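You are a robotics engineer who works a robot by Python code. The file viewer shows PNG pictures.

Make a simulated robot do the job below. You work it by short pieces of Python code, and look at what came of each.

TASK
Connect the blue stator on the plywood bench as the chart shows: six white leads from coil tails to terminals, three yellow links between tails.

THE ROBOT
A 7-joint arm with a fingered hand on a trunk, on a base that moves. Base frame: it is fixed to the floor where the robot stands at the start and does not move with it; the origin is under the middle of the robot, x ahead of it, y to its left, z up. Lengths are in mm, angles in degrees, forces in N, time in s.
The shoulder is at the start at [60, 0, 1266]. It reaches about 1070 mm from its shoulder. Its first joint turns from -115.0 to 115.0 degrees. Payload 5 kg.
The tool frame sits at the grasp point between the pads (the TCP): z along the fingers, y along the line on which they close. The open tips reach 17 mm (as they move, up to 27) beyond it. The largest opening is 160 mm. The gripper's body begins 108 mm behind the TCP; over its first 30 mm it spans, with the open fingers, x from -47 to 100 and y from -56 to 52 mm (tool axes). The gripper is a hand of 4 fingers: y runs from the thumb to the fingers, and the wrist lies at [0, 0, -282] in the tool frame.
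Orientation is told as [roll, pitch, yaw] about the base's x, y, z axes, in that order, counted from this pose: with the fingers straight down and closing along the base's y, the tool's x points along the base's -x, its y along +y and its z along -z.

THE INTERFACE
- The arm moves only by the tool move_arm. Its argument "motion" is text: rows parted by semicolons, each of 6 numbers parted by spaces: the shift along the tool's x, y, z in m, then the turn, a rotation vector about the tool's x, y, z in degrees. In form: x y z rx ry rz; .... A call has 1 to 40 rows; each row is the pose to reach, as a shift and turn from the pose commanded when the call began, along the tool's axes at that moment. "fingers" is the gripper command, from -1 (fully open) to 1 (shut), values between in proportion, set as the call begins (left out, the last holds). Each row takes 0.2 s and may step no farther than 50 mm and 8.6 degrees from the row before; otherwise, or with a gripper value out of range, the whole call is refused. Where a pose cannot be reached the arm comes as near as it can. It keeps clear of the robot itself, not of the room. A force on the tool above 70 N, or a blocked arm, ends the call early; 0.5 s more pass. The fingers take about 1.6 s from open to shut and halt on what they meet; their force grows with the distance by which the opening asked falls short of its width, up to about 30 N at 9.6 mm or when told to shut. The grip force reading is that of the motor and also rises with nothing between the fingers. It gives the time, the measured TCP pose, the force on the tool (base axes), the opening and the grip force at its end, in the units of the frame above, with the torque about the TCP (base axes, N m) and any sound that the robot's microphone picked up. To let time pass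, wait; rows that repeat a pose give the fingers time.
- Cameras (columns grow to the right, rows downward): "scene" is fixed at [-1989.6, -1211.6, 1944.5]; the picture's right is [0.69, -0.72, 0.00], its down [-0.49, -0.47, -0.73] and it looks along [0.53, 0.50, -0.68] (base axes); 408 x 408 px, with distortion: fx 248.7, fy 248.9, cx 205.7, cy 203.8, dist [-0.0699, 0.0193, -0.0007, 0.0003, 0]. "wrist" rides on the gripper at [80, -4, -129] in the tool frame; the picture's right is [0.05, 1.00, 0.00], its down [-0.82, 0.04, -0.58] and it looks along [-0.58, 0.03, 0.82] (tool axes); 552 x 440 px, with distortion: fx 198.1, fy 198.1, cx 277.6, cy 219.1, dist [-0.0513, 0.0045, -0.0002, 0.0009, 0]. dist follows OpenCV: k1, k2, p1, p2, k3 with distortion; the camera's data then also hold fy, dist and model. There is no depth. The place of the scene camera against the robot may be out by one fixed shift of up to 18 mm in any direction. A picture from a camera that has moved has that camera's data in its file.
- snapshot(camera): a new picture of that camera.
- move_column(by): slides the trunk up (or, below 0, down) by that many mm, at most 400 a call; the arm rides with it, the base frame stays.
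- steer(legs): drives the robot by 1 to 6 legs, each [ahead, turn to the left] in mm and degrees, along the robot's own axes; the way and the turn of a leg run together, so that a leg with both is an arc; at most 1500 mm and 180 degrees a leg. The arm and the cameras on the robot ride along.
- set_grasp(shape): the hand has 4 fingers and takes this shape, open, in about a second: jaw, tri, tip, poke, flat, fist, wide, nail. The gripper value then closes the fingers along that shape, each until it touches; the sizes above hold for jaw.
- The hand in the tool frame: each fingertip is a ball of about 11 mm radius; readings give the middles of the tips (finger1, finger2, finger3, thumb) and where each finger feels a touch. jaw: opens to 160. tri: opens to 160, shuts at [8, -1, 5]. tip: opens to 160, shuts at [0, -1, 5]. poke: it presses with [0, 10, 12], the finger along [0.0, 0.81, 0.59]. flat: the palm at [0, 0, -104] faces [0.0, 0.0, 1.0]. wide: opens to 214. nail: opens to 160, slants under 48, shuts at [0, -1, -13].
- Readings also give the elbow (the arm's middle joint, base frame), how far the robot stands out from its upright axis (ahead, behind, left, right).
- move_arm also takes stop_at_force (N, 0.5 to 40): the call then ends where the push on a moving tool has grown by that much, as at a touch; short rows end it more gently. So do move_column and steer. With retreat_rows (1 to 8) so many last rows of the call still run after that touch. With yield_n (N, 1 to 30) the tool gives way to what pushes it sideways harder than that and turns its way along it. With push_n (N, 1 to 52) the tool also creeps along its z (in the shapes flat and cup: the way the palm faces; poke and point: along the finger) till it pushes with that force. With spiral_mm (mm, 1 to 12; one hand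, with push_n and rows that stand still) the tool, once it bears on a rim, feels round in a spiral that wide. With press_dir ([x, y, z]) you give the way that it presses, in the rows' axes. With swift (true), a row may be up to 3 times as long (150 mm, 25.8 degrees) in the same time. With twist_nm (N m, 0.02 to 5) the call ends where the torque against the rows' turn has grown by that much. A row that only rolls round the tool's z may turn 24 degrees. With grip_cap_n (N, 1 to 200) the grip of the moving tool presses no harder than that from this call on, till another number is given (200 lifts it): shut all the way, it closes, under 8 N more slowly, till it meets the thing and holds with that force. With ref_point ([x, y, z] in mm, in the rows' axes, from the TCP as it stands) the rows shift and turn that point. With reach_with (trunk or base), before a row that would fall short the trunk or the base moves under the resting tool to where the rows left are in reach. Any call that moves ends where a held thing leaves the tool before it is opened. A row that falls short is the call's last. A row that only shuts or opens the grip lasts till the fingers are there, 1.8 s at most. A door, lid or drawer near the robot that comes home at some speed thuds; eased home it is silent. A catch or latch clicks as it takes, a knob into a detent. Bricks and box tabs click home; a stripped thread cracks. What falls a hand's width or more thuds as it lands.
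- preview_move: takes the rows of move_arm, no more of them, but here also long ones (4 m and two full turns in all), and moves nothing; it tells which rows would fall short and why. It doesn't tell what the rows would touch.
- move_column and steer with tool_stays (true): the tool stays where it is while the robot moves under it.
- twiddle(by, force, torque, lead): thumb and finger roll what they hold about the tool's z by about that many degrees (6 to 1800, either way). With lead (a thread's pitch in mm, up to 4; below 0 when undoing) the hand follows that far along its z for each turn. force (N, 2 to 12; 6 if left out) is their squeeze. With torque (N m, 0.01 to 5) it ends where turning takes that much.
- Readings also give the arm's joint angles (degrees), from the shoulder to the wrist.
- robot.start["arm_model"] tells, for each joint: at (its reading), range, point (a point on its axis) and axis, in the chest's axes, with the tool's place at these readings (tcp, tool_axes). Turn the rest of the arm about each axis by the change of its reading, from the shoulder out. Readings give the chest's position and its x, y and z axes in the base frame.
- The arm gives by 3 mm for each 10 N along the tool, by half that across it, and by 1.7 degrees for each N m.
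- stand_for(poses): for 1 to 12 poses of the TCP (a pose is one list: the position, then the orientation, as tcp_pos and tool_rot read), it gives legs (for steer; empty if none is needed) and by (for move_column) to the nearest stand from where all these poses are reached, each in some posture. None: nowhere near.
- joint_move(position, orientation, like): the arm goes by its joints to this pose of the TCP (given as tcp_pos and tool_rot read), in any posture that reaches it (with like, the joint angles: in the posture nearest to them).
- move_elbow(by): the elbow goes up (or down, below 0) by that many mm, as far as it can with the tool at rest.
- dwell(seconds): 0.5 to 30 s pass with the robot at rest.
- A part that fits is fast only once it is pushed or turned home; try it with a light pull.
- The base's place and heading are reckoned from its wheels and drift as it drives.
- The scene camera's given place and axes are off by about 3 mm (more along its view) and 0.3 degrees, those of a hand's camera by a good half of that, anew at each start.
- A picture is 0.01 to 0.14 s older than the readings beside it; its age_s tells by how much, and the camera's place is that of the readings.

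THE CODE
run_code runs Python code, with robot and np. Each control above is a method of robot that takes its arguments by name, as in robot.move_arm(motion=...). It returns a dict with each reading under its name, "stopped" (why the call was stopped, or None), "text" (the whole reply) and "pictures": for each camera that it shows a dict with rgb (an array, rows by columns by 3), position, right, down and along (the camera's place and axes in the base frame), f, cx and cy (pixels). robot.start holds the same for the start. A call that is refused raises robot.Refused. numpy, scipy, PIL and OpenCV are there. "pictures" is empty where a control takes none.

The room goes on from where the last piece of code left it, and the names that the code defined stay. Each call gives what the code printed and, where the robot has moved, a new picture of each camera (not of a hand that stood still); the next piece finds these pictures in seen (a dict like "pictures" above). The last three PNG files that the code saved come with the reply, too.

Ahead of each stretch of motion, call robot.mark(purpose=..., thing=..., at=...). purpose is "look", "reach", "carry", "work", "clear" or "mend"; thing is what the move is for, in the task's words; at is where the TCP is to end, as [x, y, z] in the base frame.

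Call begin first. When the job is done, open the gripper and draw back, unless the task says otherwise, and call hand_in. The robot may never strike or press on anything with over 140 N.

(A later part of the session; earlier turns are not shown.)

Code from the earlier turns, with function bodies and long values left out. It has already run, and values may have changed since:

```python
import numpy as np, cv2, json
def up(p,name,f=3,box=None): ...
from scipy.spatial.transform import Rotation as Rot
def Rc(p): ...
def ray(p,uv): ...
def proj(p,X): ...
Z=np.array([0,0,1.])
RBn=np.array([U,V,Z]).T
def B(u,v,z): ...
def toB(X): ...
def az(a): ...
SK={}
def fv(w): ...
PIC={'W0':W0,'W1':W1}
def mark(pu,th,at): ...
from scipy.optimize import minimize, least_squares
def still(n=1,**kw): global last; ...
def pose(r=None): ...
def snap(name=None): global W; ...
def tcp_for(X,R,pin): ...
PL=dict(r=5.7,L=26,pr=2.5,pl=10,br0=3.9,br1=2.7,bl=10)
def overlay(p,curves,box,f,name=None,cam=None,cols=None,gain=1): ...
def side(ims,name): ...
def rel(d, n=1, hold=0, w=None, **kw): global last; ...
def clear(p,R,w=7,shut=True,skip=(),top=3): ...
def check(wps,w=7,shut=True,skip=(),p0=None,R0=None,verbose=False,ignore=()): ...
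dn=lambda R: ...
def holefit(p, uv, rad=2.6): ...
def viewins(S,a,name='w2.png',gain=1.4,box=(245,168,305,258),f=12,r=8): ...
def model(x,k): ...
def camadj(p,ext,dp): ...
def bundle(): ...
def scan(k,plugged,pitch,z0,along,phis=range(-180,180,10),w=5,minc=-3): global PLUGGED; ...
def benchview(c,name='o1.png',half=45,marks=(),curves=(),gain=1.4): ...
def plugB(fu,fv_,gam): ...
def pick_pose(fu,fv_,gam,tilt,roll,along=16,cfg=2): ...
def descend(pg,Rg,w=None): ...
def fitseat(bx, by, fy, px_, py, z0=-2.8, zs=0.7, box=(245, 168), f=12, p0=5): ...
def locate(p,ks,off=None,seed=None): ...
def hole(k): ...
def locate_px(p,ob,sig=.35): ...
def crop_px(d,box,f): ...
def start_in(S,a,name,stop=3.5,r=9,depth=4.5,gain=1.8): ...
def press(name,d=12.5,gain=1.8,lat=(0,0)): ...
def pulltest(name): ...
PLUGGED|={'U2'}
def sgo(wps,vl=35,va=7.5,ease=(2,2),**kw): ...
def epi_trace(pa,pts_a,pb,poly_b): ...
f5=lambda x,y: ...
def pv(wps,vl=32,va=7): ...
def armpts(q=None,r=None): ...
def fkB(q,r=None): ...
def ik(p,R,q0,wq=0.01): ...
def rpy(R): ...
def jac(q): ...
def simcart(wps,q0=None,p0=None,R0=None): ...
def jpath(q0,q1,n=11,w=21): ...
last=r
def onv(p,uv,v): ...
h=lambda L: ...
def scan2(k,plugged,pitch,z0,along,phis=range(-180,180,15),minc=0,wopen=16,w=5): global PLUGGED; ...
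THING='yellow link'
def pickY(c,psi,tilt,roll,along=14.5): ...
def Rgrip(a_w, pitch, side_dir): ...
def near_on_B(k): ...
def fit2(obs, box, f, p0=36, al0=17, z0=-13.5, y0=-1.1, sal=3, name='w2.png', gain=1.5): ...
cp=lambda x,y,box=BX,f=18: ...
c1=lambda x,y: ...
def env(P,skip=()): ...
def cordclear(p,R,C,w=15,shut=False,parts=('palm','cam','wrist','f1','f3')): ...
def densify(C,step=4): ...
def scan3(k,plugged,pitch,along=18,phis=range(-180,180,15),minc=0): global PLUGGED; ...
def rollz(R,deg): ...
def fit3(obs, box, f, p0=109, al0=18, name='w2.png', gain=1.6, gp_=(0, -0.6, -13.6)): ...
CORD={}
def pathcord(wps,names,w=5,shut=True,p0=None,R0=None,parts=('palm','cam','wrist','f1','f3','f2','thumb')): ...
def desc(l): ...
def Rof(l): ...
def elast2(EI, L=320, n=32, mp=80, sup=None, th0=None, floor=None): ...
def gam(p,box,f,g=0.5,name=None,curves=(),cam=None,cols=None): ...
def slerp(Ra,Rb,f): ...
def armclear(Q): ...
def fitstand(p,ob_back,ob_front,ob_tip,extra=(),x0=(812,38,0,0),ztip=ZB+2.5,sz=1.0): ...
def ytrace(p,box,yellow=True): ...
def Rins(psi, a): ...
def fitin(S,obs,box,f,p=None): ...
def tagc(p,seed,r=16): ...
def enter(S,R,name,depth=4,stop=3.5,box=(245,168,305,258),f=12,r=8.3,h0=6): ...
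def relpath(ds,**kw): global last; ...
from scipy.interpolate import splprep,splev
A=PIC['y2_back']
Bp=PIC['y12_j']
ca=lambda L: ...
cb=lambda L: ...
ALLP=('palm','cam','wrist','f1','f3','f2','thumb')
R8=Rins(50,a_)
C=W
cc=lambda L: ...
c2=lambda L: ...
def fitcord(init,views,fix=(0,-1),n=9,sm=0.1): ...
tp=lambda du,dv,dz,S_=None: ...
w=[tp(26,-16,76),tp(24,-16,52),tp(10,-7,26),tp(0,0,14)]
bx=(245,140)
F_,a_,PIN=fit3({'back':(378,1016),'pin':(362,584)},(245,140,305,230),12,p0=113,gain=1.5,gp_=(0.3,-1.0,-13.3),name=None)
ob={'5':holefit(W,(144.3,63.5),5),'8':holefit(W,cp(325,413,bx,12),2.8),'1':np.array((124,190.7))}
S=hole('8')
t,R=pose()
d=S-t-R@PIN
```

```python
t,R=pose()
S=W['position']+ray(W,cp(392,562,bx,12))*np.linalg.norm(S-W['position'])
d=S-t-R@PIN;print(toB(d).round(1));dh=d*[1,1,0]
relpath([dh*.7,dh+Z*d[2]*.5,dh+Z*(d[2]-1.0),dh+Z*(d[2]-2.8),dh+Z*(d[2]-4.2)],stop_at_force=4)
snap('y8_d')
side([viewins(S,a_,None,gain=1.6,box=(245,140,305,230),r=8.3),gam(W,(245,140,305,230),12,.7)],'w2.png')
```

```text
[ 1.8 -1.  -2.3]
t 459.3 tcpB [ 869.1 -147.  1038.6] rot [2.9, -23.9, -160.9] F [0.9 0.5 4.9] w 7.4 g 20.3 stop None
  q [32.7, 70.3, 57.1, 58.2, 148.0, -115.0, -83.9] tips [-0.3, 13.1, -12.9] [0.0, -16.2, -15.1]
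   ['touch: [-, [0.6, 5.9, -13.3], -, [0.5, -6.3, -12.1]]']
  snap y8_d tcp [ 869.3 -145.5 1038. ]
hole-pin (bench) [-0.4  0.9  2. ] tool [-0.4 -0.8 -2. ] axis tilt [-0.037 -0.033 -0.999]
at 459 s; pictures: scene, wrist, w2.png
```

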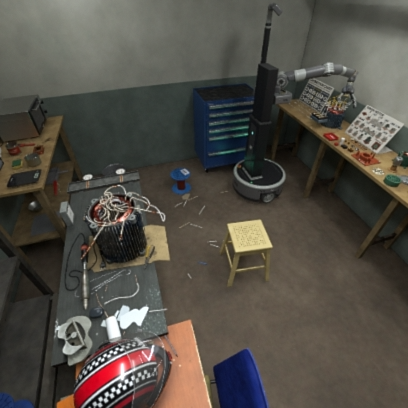

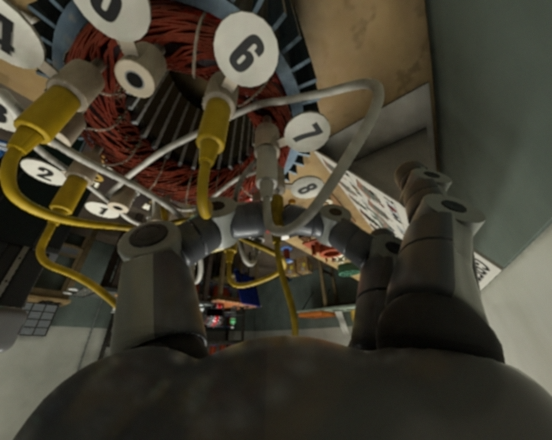

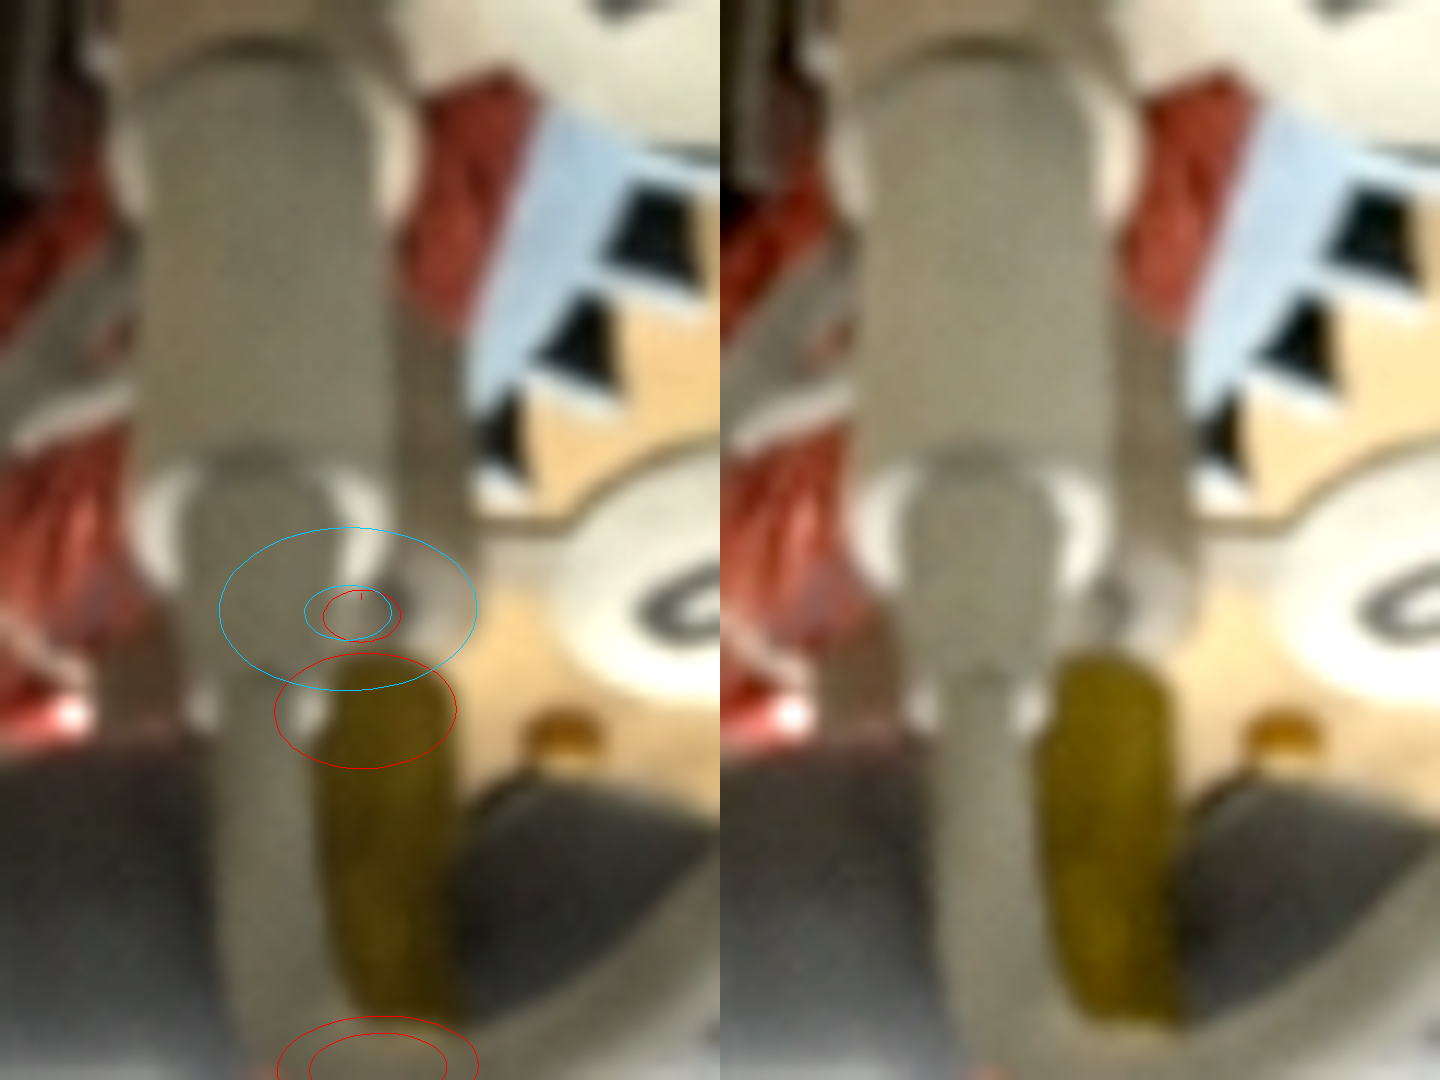

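```python
z0=last['tcp_pos'][2]
rel(B(0,0,-12.5)-az(50)*0.8-az(-40)*0.6,7,hold=2,stop_at_force=16,fingers=1,grip_cap_n=26)
print('travel',z0-last['tcp_pos'][2])
snap('y8_e')
side([viewins(S,a_,None,gain=1.6,box=(245,150,305,240),r=8.3),gam(W,(245,150,305,240),12,.7)],'w2.png')
```

```text
t 461.2 tcpB [ 867.3 -145.6 1030.3] rot [3.0, -23.9, -161.0] F [-0.   2.3 11.9] w 7.5 g 26.4 stop None
  q [32.8, 70.9, 56.9, 58.4, 147.1, -114.1, -84.1] tips [-0.3, 13.1, -12.9] [0.0, -16.2, -15.1]
   ['mean force: [0.53, 0.95, 11.39]', 'touch: [-, [1.3, 6.0, -11.2], -, [1.4, -6.0, -9.7]]', 'heard: snap']
travel 8.299999999999955
  snap y8_e tcp [ 869.1 -144.4 1030.4]
hole-pin (bench) [-0.3 -0.2  9.7] tool [-4.2  0.4 -8.7] axis tilt [-0.033 -0.033 -0.999]
at 461 s; pictures: scene, wrist, w2.png
```

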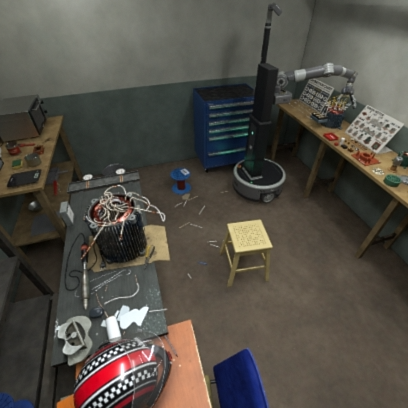

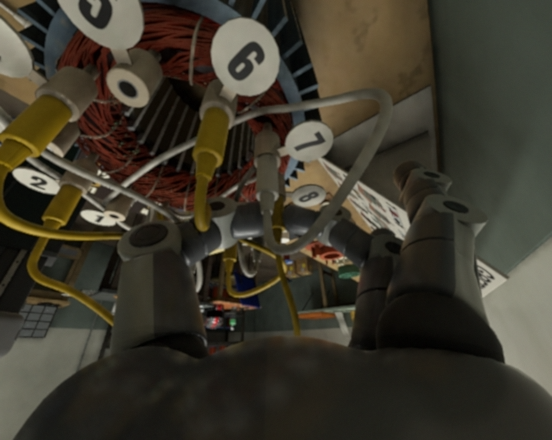

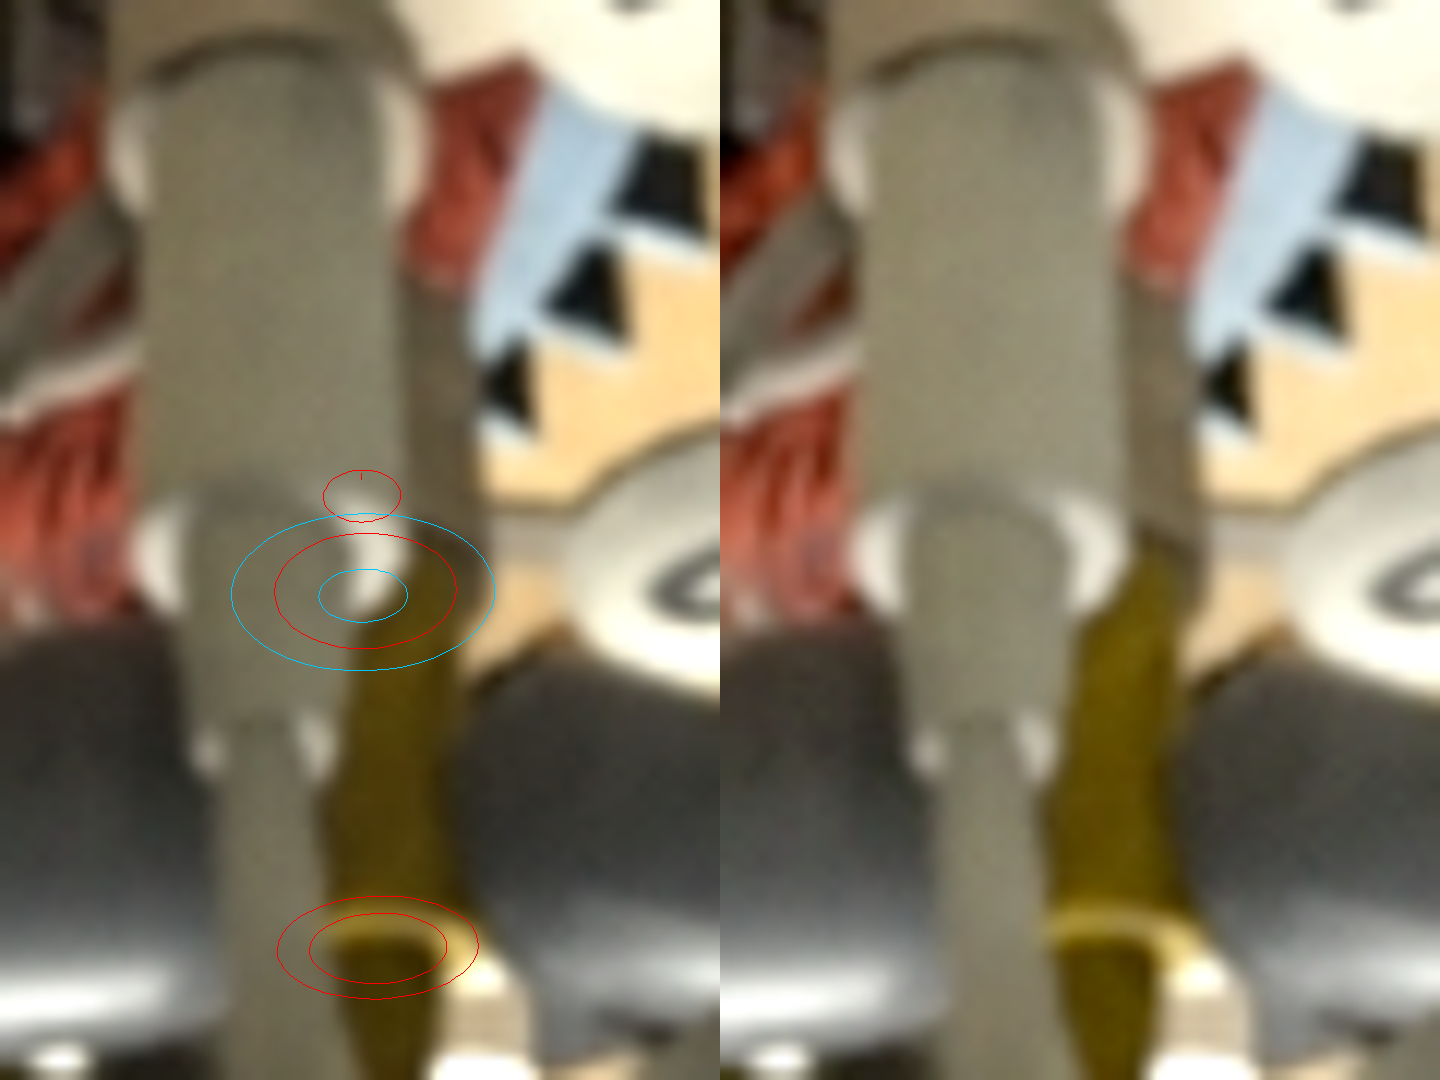

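```python
r=rel(B(0,0,7.0)+az(50)*0.5,2,hold=2)
assert 'pop' not in r['text']
PLUGGED.add('8')
t,R=pose()
w=[(t+az(45)*7+Z*12,R),(t+az(35)*18+Z*45,R),(t+az(25)*30+Z*100,R)]
check(w,15,False)
mark('clear',THING,w[-1][0])
still(1,fingers=fv(15))
sgo(w,vl=9,ease=(0,0),stop_at_force=4)
snap('y8_out');up(W,'w1.png',2)
```

```text
t 462.1 tcpB [ 868.  -146.7 1031.4] rot [2.9, -24.1, -160.9] F [ 3.4  0.3 -0.8] w 6.6 g 25.5 stop None
  q [32.8, 70.6, 56.8, 58.7, 147.4, -114.2, -83.9] tips [-0.3, 13.1, -12.9] [-0.1, -15.5, -14.8]
   ['mean force: [2.67, -1.51, -0.1]', 'touch: [-, [0.9, 6.7, -12.0], -, [-0.4, -6.7, -12.3]]']
n 8 wrist dist 722 753 min at 0 [(1.8, 'f2', 'plug8', 0), (12.1, 'thumb', 'plug7', 1), (18.0, 'f2', 'tails', 0), (22.4, 'f2', 'tags', 0), (25.2, 'thumb', 'plug9', 0)]
t 463.4 tcpB [ 868.2 -146.5 1031.7] rot [2.9, -24.0, -160.9] F [1.  0.1 1.6] w 15.7 g 0.0 stop None
  q [32.8, 70.5, 56.8, 58.7, 147.5, -114.3, -83.9] tips [0.4, 18.0, -11.0] [-0.7, -21.2, -13.7]
   []
t 468.1 tcpB [ 896.1 -132.6 1128.8] rot [3.2, -23.9, -160.9] F [-0.4  0.1  0. ] w 15.2 g 0.0 stop None
  q [25.3, 67.4, 55.7, 43.7, 158.3, -127.9, -84.4] tips [0.4, 18.0, -11.0] [-0.8, -20.7, -13.5]
  rows 12 err [ 0.9  1.4 -2.6] [-0.19 -0.28  0.12]
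   ["joints allow a turn about the tool's z of: [260.0, -110.0]"]
  snap y8_out tcp [ 896.4 -132.  1128.5]
at 468 s; pictures: scene, wrist, w1.png
```

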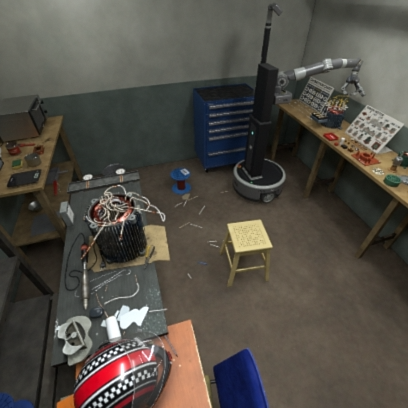

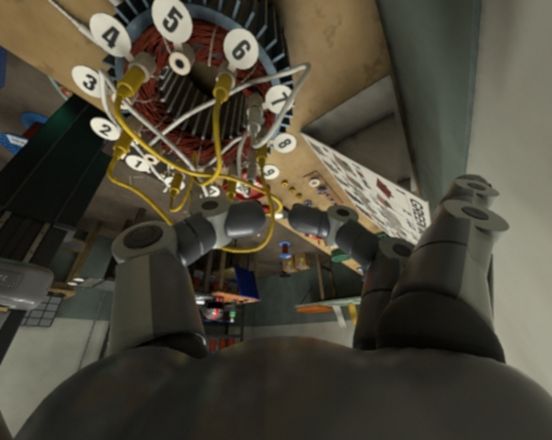

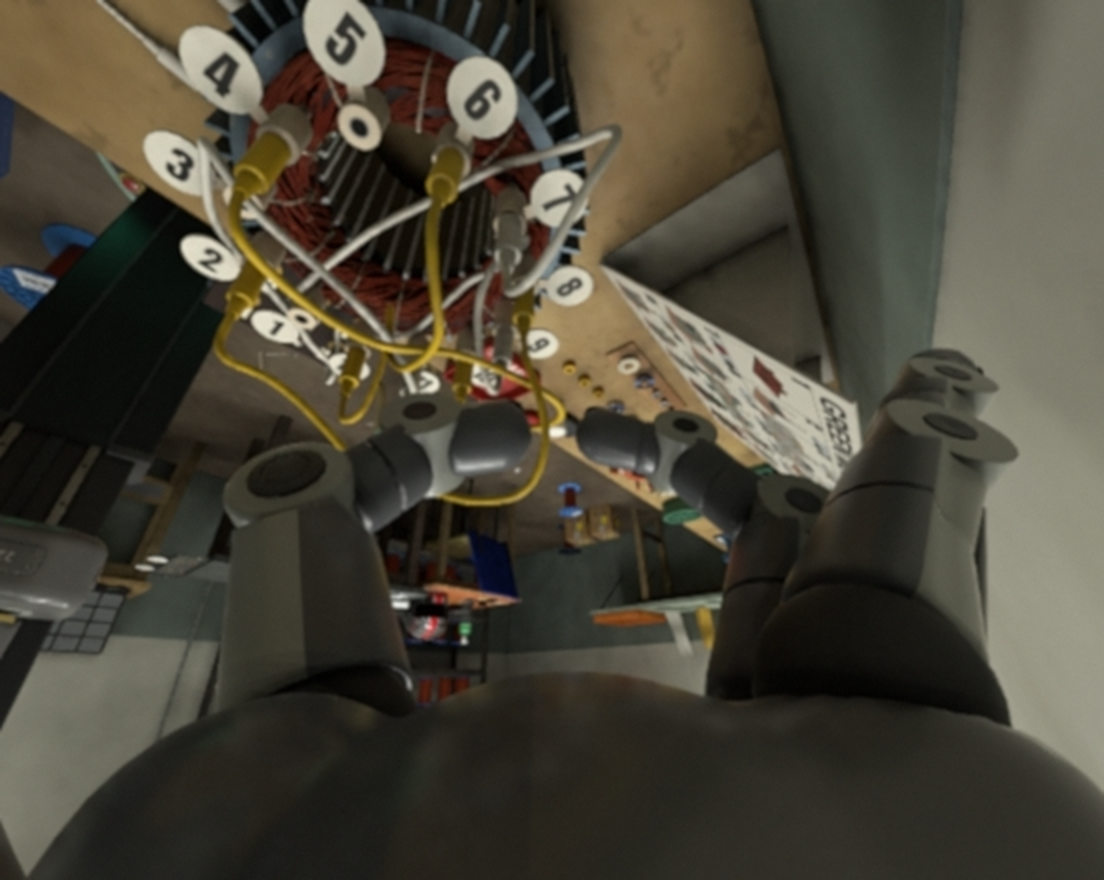

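```python
import inspect
print(PL, {k:toB(v).round(1).tolist() for k,v in SK.items()})
print(list(PIC.keys())[-20:])
snap('now0')
from PIL import Image
Image.fromarray(W['rgb']).resize((1104,880),Image.BICUBIC).save('w1.png')
```

```text
{'r': 5.7, 'L': 26, 'pr': 2.5, 'pl': 10, 'br0': 3.9, 'br1': 2.7, 'bl': 10} {'W1': [640.5, -130.1, 941.3], 'V1': [640.7, -90.1, 941.3], 'U1': [640.9, -50.1, 941.3], 'V2': [685.4, -130.3, 941.3], 'U2': [685.6, -90.3, 941.3], 'W2': [685.8, -50.3, 941.3], '1': [751.3, -72.2, 1027.2], '2': [769.9, -40.3, 1027.2], '3': [802.0, -22.0, 1027.2], '4': [838.9, -22.2, 1027.2], '5': [870.8, -40.8, 1027.2], '6': [889.2, -72.9, 1027.2], '7': [889.0, -109.9, 1027.2], '8': [870.3, -141.8, 1027.2], '9': [838.2, -160.1, 1027.2], '10': [801.3, -159.9, 1027.2], '11': [769.4, -141.2, 1027.2], '12': [751.1, -109.1, 1027.2]}
['y12_h', 'y12_i', 'y12_j', 'y2h', 'y2d', 'y2l', 'y2_2', 'y2_in', 'y2_in1', 'y2_in2', 'y2_back', 'y2_pre2', 'y2_g3', 'y2_g4', 'y8_a', 'y8_b', 'y8_c', 'y8_d', 'y8_e', 'y8_out']
  snap now0 tcp [ 896.4 -132.  1128.5]
at 468 s; pictures: w1.png
```

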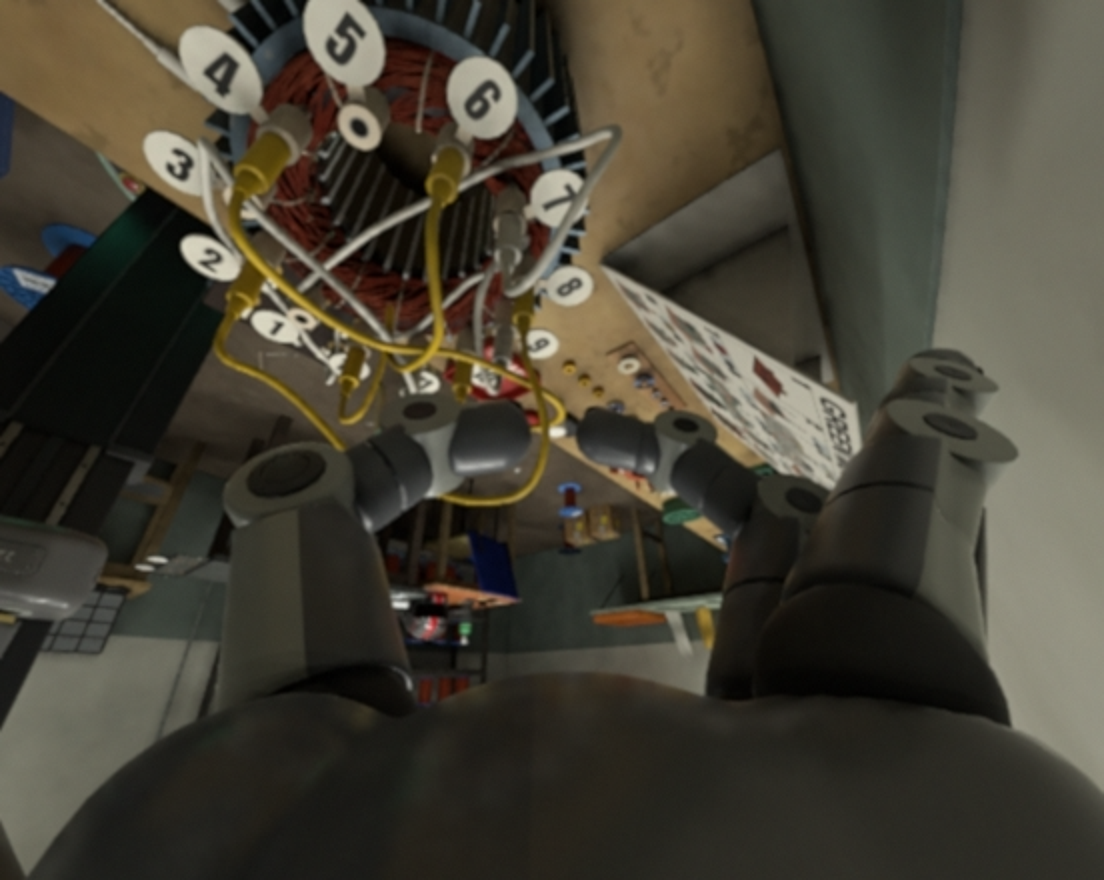

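```python
THING='white lead'
pg,Rg=pick_pose(703,70,-90,15,9.5,14)
print(toB(pg))
t,R=pose()
wps=[(B(895,-105,1152),slerp(R,Rg,.1)),(B(880,20,1150),slerp(R,Rg,.45)),(B(790,100,1050),slerp(R,Rg,.85)),(pg+[0,0,60],Rg),(pg+[0,0,44],Rg)]
check(wps,15,False);print(pathcord(wps,list(CORD.keys()),15,False));print(pv(wps))
Q,em=simcart(wps);print(Q[::6].round(),em)
print({k:toB(v[[0,len(v)//2,-1]]@RBn.T).round().tolist() for k,v in CORD.items()})
print(list(PIC.keys()))
```

```text
[704.95769964  83.22354286 823.44203857]
n 36 wrist dist 464 749 min at 33 [(26.1, 'f1', 'wall', 3), (27.7, 'f3', 'stator', 32), (34.7, 'f3', 'tags', 27), (45.3, 'thumb', 'bench', 35), (50.7, 'f3', 'coil', 32)]
{'Y104': (51.2, 'thumb', 0), 'V2b': (63.8, 'f3', 26), 'Yh': (12.2, 'f3', 35), 'U2': (53.5, 'thumb', 0), 'Y612': (38.1, 'thumb', 0), 'W1': (57.2, 'thumb', 0)}
(19, 'every row is in reach')
[[  26.   66.   57.   45.  158. -128.  -84.]
 [  26.   60.   57.   57.  158. -121.  -87.]
 [  24.   56.   57.   66.  156. -112.  -89.]
 [  24.   51.   57.   81.  151.  -99.  -93.]
 [  26.   49.   57.   95.  143.  -86.  -93.]
 [  29.   50.   57.  107.  132.  -76.  -90.]
 [  30.   52.   54.  115.  121.  -69.  -85.]
 [  28.   58.   49.  119.  108.  -64.  -79.]] 0.003514736454352919
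{'Y104': [[838.0, -21.0, 1063.0], [856.0, -137.0, 1094.0], [803.0, -159.0, 1062.0]], 'V2b': [[769.0, -141.0, 1063.0], [812.0, -94.0, 1072.0], [837.0, -12.0, 1039.0]], 'Yh': [[770.0, -40.0, 1063.0], [814.0, 12.0, 995.0], [812.0, 38.0, 867.0]], 'U2': [[890.0, -108.0, 1063.0], [952.0, -100.0, 1045.0], [842.0, -79.0, 1008.0]], 'Y612': [[890.0, -73.0, 1062.0], [817.0, -114.0, 1079.0], [752.0, -108.0, 1063.0]], 'W1': [[839.0, -159.0, 1062.0], [881.0, -130.0, 1040.0], [771.0, -131.0, 1004.0]]}
['W0', 'W1', 'W2', 'W3', 'W4', 'W5', 'W6', 'W7', 'W8', 'W9', 'W10', 'W11', 'W12', 'W13', 'W14', 'W15', 'W16', 'W17', 'W18', 'W19', 'W20', 'W21', 'W22', 'W23', 'W24', 'W25', 'W26', 'W27', 'W28', 'W29', 'W30', 'W31', 'W32', 'W33', 'W34', 'W35', 'W36', 'W37', 'W38', 'W39', 'W40', 'W41', 'W42', 'W43', 'W44', 'W45', 'W46', 'W47', 'W48', 'W49', 'W50', 'W51', 'W52', 'W53', 'W54', 'W55', 'W56', 'W57', 'W58', 'W59', 'W60', 'W61', 'W62', 'W63', 'cur', 'h7', 'i7', 'p7', 'q7', 'r7', 'm1', 'm2', 'h3', 'g3', 'l3', 'c3', 'h3v', 'i3', 'i3b', 'p3', 'rg3', 'p3b', 'q3', 'r3', 'h3b', 'k3', 'h3c', 'g3c', 'l3c', 'c3c', 'h11', 'i11', 'p11', 'q11', 'r11', 'hy3', 'gy3', 'ly3', 'ey3', 'ey3b', 'ey3c', 'ey3d', 'ey3e', 'cy3', 'h10', 'i10', 'p10', 'q10', 'r10', 'v10', 'v10b', 'v10c', 'v10d', 'c4', 'h4', 'i4', 'p4', 'q4', 'r4', 'hy1', 'y1h', 'y1d', 'y1l', 'y1c', 'y1h2', 'y1d2', 'y1l2', 'y1_2', 'y1_in', 'y1_in2', 'y1_back', 'y1_pre', 'y1_g', 'y1_g2', 'y6_a', 'y6_b', 'y6_c', 'y6_d', 'y6_e', 'y6_f', 'y6_g', 'y6_h', 'y6_i', 'y6_j', 'y6_k', 'y6_out', 'y2_pre', 'y2_g', 'y2_g2', 'y12_h', 'y12_i', 'y12_j', 'y2h', 'y2d', 'y2l', 'y2_2', 'y2_in', 'y2_in1', 'y2_in2', 'y2_back', 'y2_pre2', 'y2_g3', 'y2_g4', 'y8_a', 'y8_b', 'y8_c', 'y8_d', 'y8_e', 'y8_out', 'now0']
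at 468 s; pictures: scene, wrist
```

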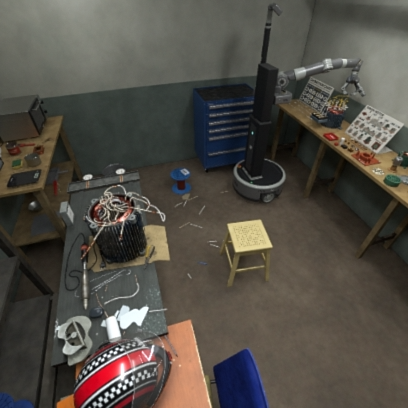

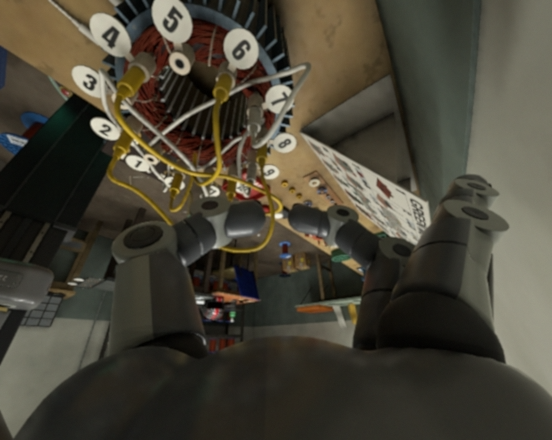

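```python
CORD.pop('Yh',None)
mark('reach',THING,pg)
wps=[(B(898,-105,1150),slerp(R,Rg,.06)),(B(880,20,1150),slerp(R,Rg,.45)),(B(790,100,1050),slerp(R,Rg,.85)),(pg+[0,0,70],Rg),(pg+[0,0,44],Rg)]
sgo(wps,w=20)
snap('h4w');benchview((703,84),curves=plugB(703,70,-90))
up(W,'w1.png',2)
```

```text
t 472.1 tcpB [701.   81.8 869.7] rot [9.6, -15.4, -121.9] F [ 0.6  0.3 -0.1] w 19.0 g 0.1 stop None
  q [38.2, 74.9, 61.1, 118.3, 102.1, -84.9, -71.8] tips [-0.6, 19.7, -11.5] [0.5, -23.6, -14.3]
  rows 18 err [-4.  -1.4  2.3] [-0.4   0.51  0.07]
   ["joints allow a turn about the tool's z of: [250.0, -100.0]"]
  snap h4w tcp [700.6  82.2 868.1]
at 472 s; pictures: scene, wrist, o1.png, w1.png
```

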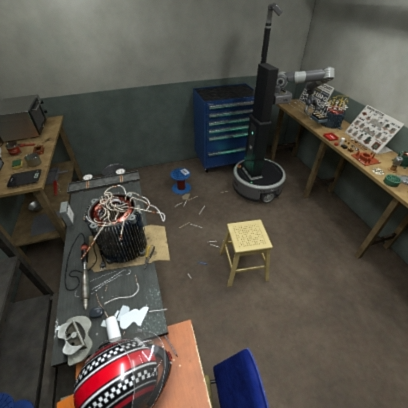

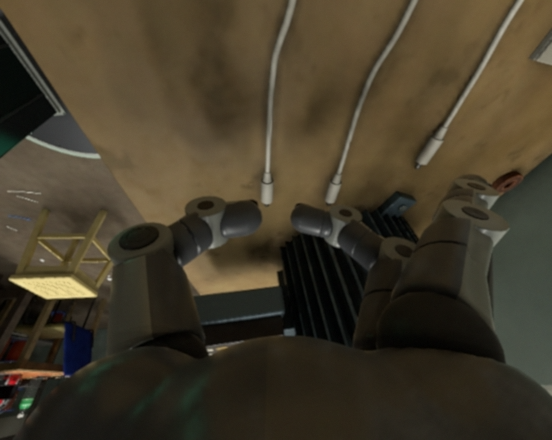

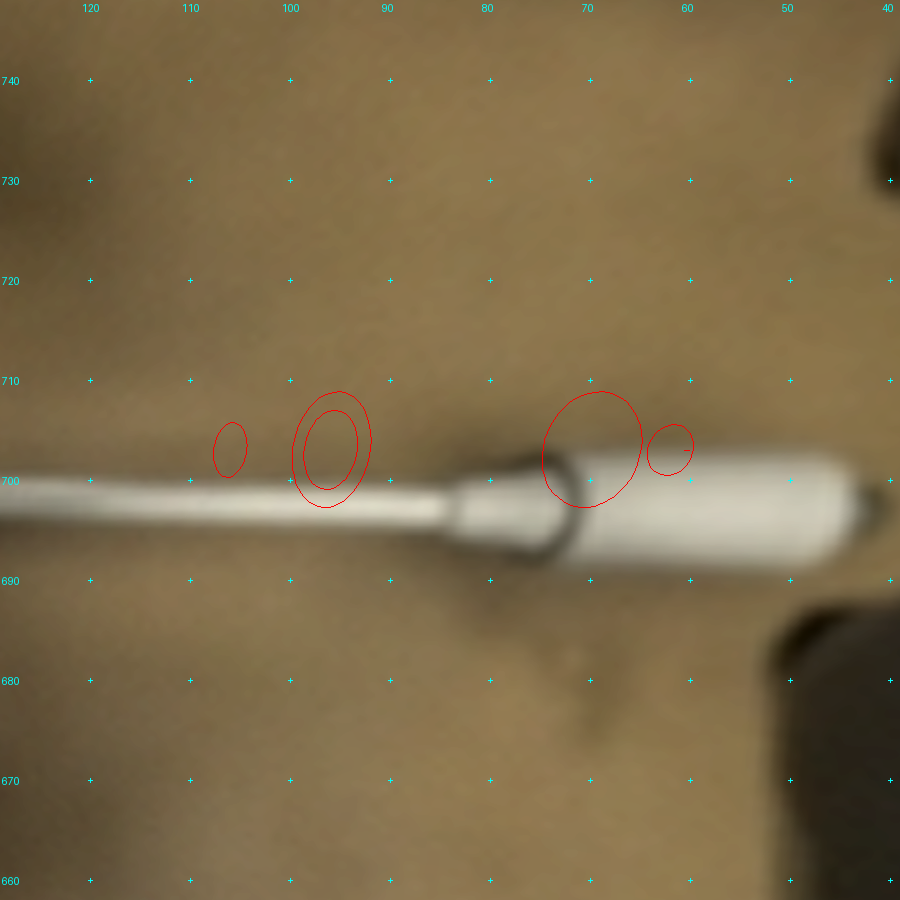

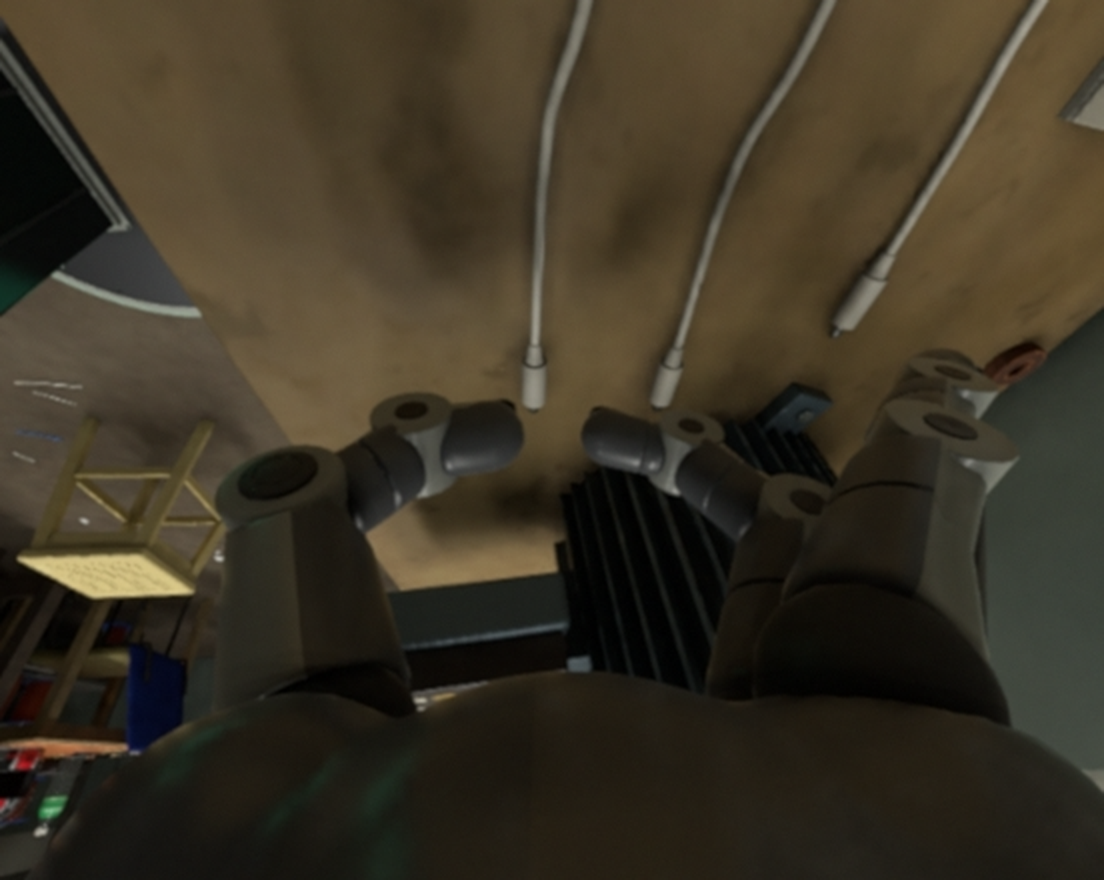

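```python
benchview((697,62),curves=plugB(697,48.5,-90.3),half=35)
for tilt,roll in [(15,9.5),(20,7.5),(20,9.5),(15,12)]:
  for dg in (0,8):
    pg,Rg=pick_pose(697,48.5,-90.3,tilt,roll,14)
    if dg: Rg=Rot.from_rotvec(Z*np.radians(dg)).as_matrix()@Rg
    print(tilt,roll,dg,toB(pg).round(1),clear(pg,Rg,20,False,top=4),clear(pg,Rg,7,True,top=4))
```

```text
15 9.5 0 [699.   61.7 823.4] [(0.9, 'thumb', 'bench'), (6.3, 'f3', 'stator'), (43.8, 'f3', 'coil'), (69.8, 'f3', 'box')] [(-2.6, 'f1', 'bench'), (5.3, 'f3', 'stator'), (44.8, 'f3', 'coil'), (69.8, 'f3', 'box')]
15 9.5 8 [699.   61.7 823.4] [(0.9, 'thumb', 'bench'), (22.6, 'f3', 'stator'), (54.6, 'f3', 'coil'), (65.6, 'palm', 'box')] [(-2.6, 'f1', 'bench'), (17.9, 'f3', 'stator'), (54.6, 'f3', 'coil'), (65.6, 'palm', 'box')]
20 7.5 0 [698.9  61.5 823.6] [(1.6, 'thumb', 'bench'), (7.8, 'f3', 'stator'), (46.1, 'f3', 'coil'), (77.4, 'f3', 'box')] [(-8.2, 'f1', 'bench'), (5.5, 'f3', 'stator'), (47.7, 'f3', 'coil'), (77.4, 'f3', 'box')]
20 7.5 8 [698.9  61.5 823.6] [(1.6, 'thumb', 'bench'), (24.5, 'f3', 'stator'), (57.8, 'f3', 'coil'), (76.7, 'palm', 'box')] [(-8.2, 'f1', 'bench'), (18.2, 'f3', 'stator'), (57.9, 'f3', 'coil'), (76.7, 'palm', 'box')]
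20 9.5 0 [699.   61.5 824.1] [(1.2, 'thumb', 'bench'), (7.9, 'f3', 'stator'), (43.3, 'f3', 'coil'), (76.4, 'f3', 'box')] [(-4.3, 'f1', 'bench'), (5.7, 'f3', 'stator'), (46.1, 'f3', 'coil'), (76.4, 'f3', 'box')]
20 9.5 8 [699.   61.5 824.1] [(1.2, 'thumb', 'bench'), (24.3, 'f3', 'stator'), (55.9, 'f3', 'coil'), (75.9, 'palm', 'box')] [(-4.3, 'f1', 'bench'), (18.2, 'f3', 'stator'), (56.4, 'f3', 'coil'), (75.9, 'palm', 'box')]
15 12 0 [699.1  61.7 824. ] [(-0.3, 'thumb', 'bench'), (6.4, 'f3', 'stator'), (40.3, 'f3', 'coil'), (68.6, 'f3', 'box')] [(1.1, 'thumb', 'bench'), (5.5, 'f3', 'stator'), (43.5, 'f3', 'coil'), (68.6, 'f3', 'box')]
15 12 8 [699.1  61.7 824. ] [(-0.3, 'thumb', 'bench'), (22.5, 'f3', 'stator'), (53.1, 'f3', 'coil'), (64.5, 'palm', 'box')] [(1.1, 'thumb', 'bench'), (17.9, 'f3', 'stator'), (53.6, 'f3', 'coil'), (64.5, 'palm', 'box')]
at 472 s; pictures: o1.png
```

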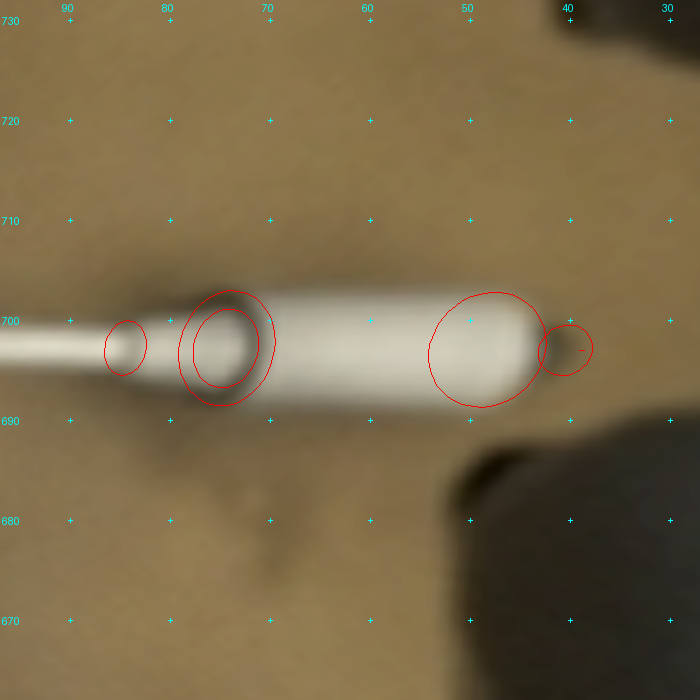

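```python
pg,Rg=pick_pose(697.2,49.5,-86.5,15,9.5,14)
pg=pg+B(0.9,0,0)
mark('reach',THING,pg)
descend(pg,Rg,w=20)
snap('d4w');overlay(W,[],(235,160,315,260),9,'w2.png',gain=1.3)
```

```text
["joints allow a turn about the tool's z of: [250.0, -90.0]"]
t 474.9 tcpB [699.7  61.3 823.6] rot [9.7, -14.6, -118.3] F [-0.5 -1.   2.5] w 19.2 g 0.0 stop stopped in row 4: the force on the tool changed by as much as was asked; the commanded pose now lies on the row's line, as far along as the tool got
  q [41.0, 79.9, 57.5, 117.8, 93.2, -81.6, -76.1] tips [-0.6, 19.7, -11.5] [-1.0, -21.8, -13.5]
  rows 4 err [ 0.5 -1.5  6.2] [0.23 0.02 0.2 ]
   ['touch: [-, -, -, [7.9, -23.9, -3.5]]', "joints allow a turn about the tool's z of: [240.0, -90.0]", "stopped in row 4: the force on the tool changed by as much as was asked; the commanded pose now lies on the row's line, as far along as the tool got"]
  expected z 823.4 torque [0.04, 0.06, 0.01] [[29.7, 125.1, -14.4], [-0.6, 19.7, -11.5], [-29.8, 123.9, -14.9], [-1.0, -21.8, -13.5]]
  snap d4w tcp [698.6  61.2 824. ]
at 475 s; pictures: scene, wrist, w2.png
```

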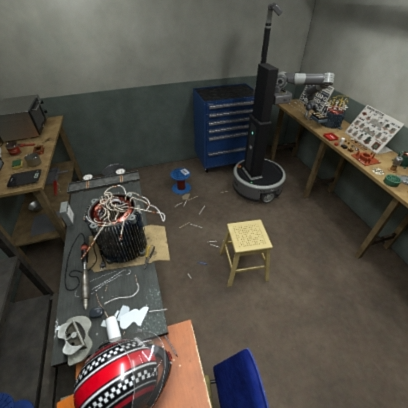

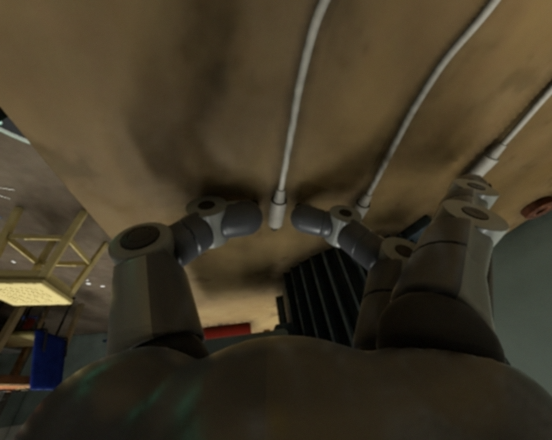

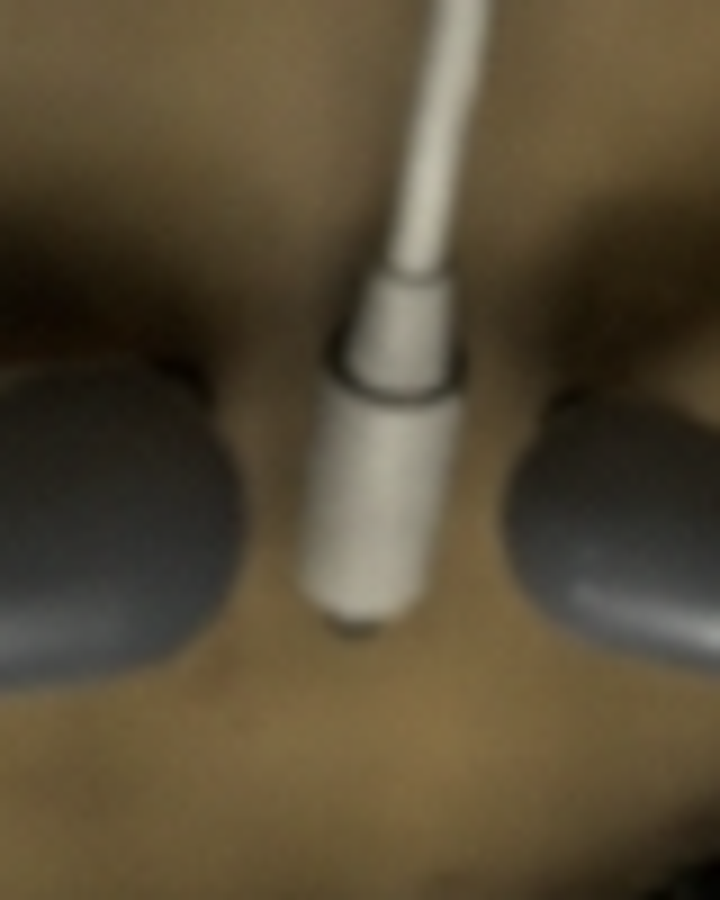

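```python
still(3,fingers=1,push_n=4,press_dir=dn(Rg),grip_cap_n=7)
if 5<last['width']<13:
    mark('carry',THING,SK['V1']+[0,0,20])
    rel(B(0,0,40),5,fingers=1,grip_cap_n=14)
snap('l4w');overlay(W,[],(245,168,305,258),12,'w2.png',gain=1.4)
```

```text
t 477.2 tcpB [699.3  62.3 822. ] rot [10.0, -14.4, -118.5] F [-0.1 -0.5  3.5] w 4.8 g 7.2 stop None
  q [40.9, 79.9, 57.4, 117.8, 92.8, -81.5, -75.9] tips [-0.1, 11.8, -12.5] [0.0, -16.0, -13.9]
   ['touch: [[33.4, 98.6, 10.7], [-0.3, 3.6, -4.1], -, [-1.9, -9.2, -2.3]]']
  snap l4w tcp [699.5  62.2 823.1]
at 477 s; pictures: scene, wrist, w2.png
```

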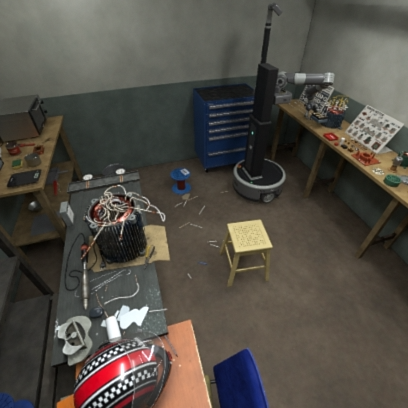

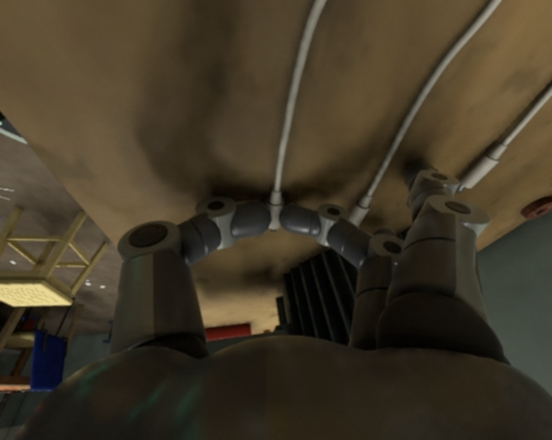

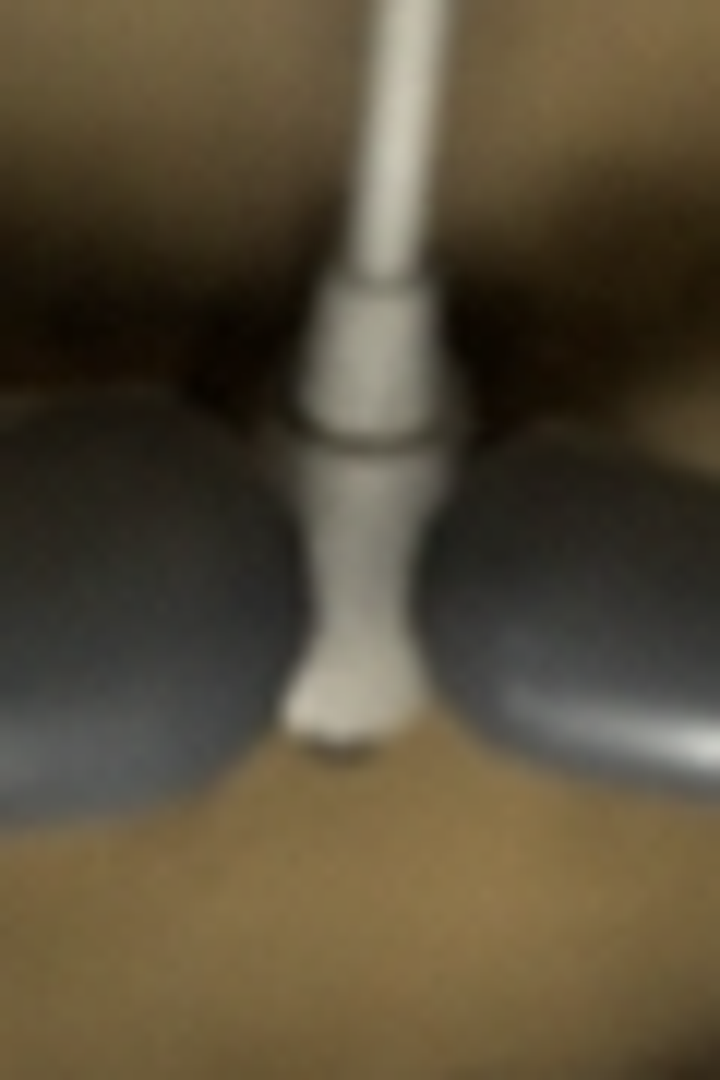

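```python
mark('carry',THING,SK['V1']+[0,0,20])
rel(B(0,0,40),5,fingers=1,grip_cap_n=14)
snap('l4w');overlay(W,[],(245,168,305,258),12,'w2.png',gain=1.4)
```

```text
t 478.7 tcpB [698.   62.7 860.1] rot [9.9, -14.4, -118.5] F [ 0.4 -0.   0.1] w 3.6 g 6.2 stop None
  q [42.1, 75.5, 60.6, 120.3, 97.8, -82.3, -76.7] tips [0.0, 11.2, -11.8] [0.0, -16.0, -13.9]
   ['touch: [-, [-2.7, 4.0, -3.0], -, [-4.1, -6.8, -3.0]]']
  snap l4w tcp [698.3  62.7 861.3]
at 479 s; pictures: scene, wrist, w2.png
```

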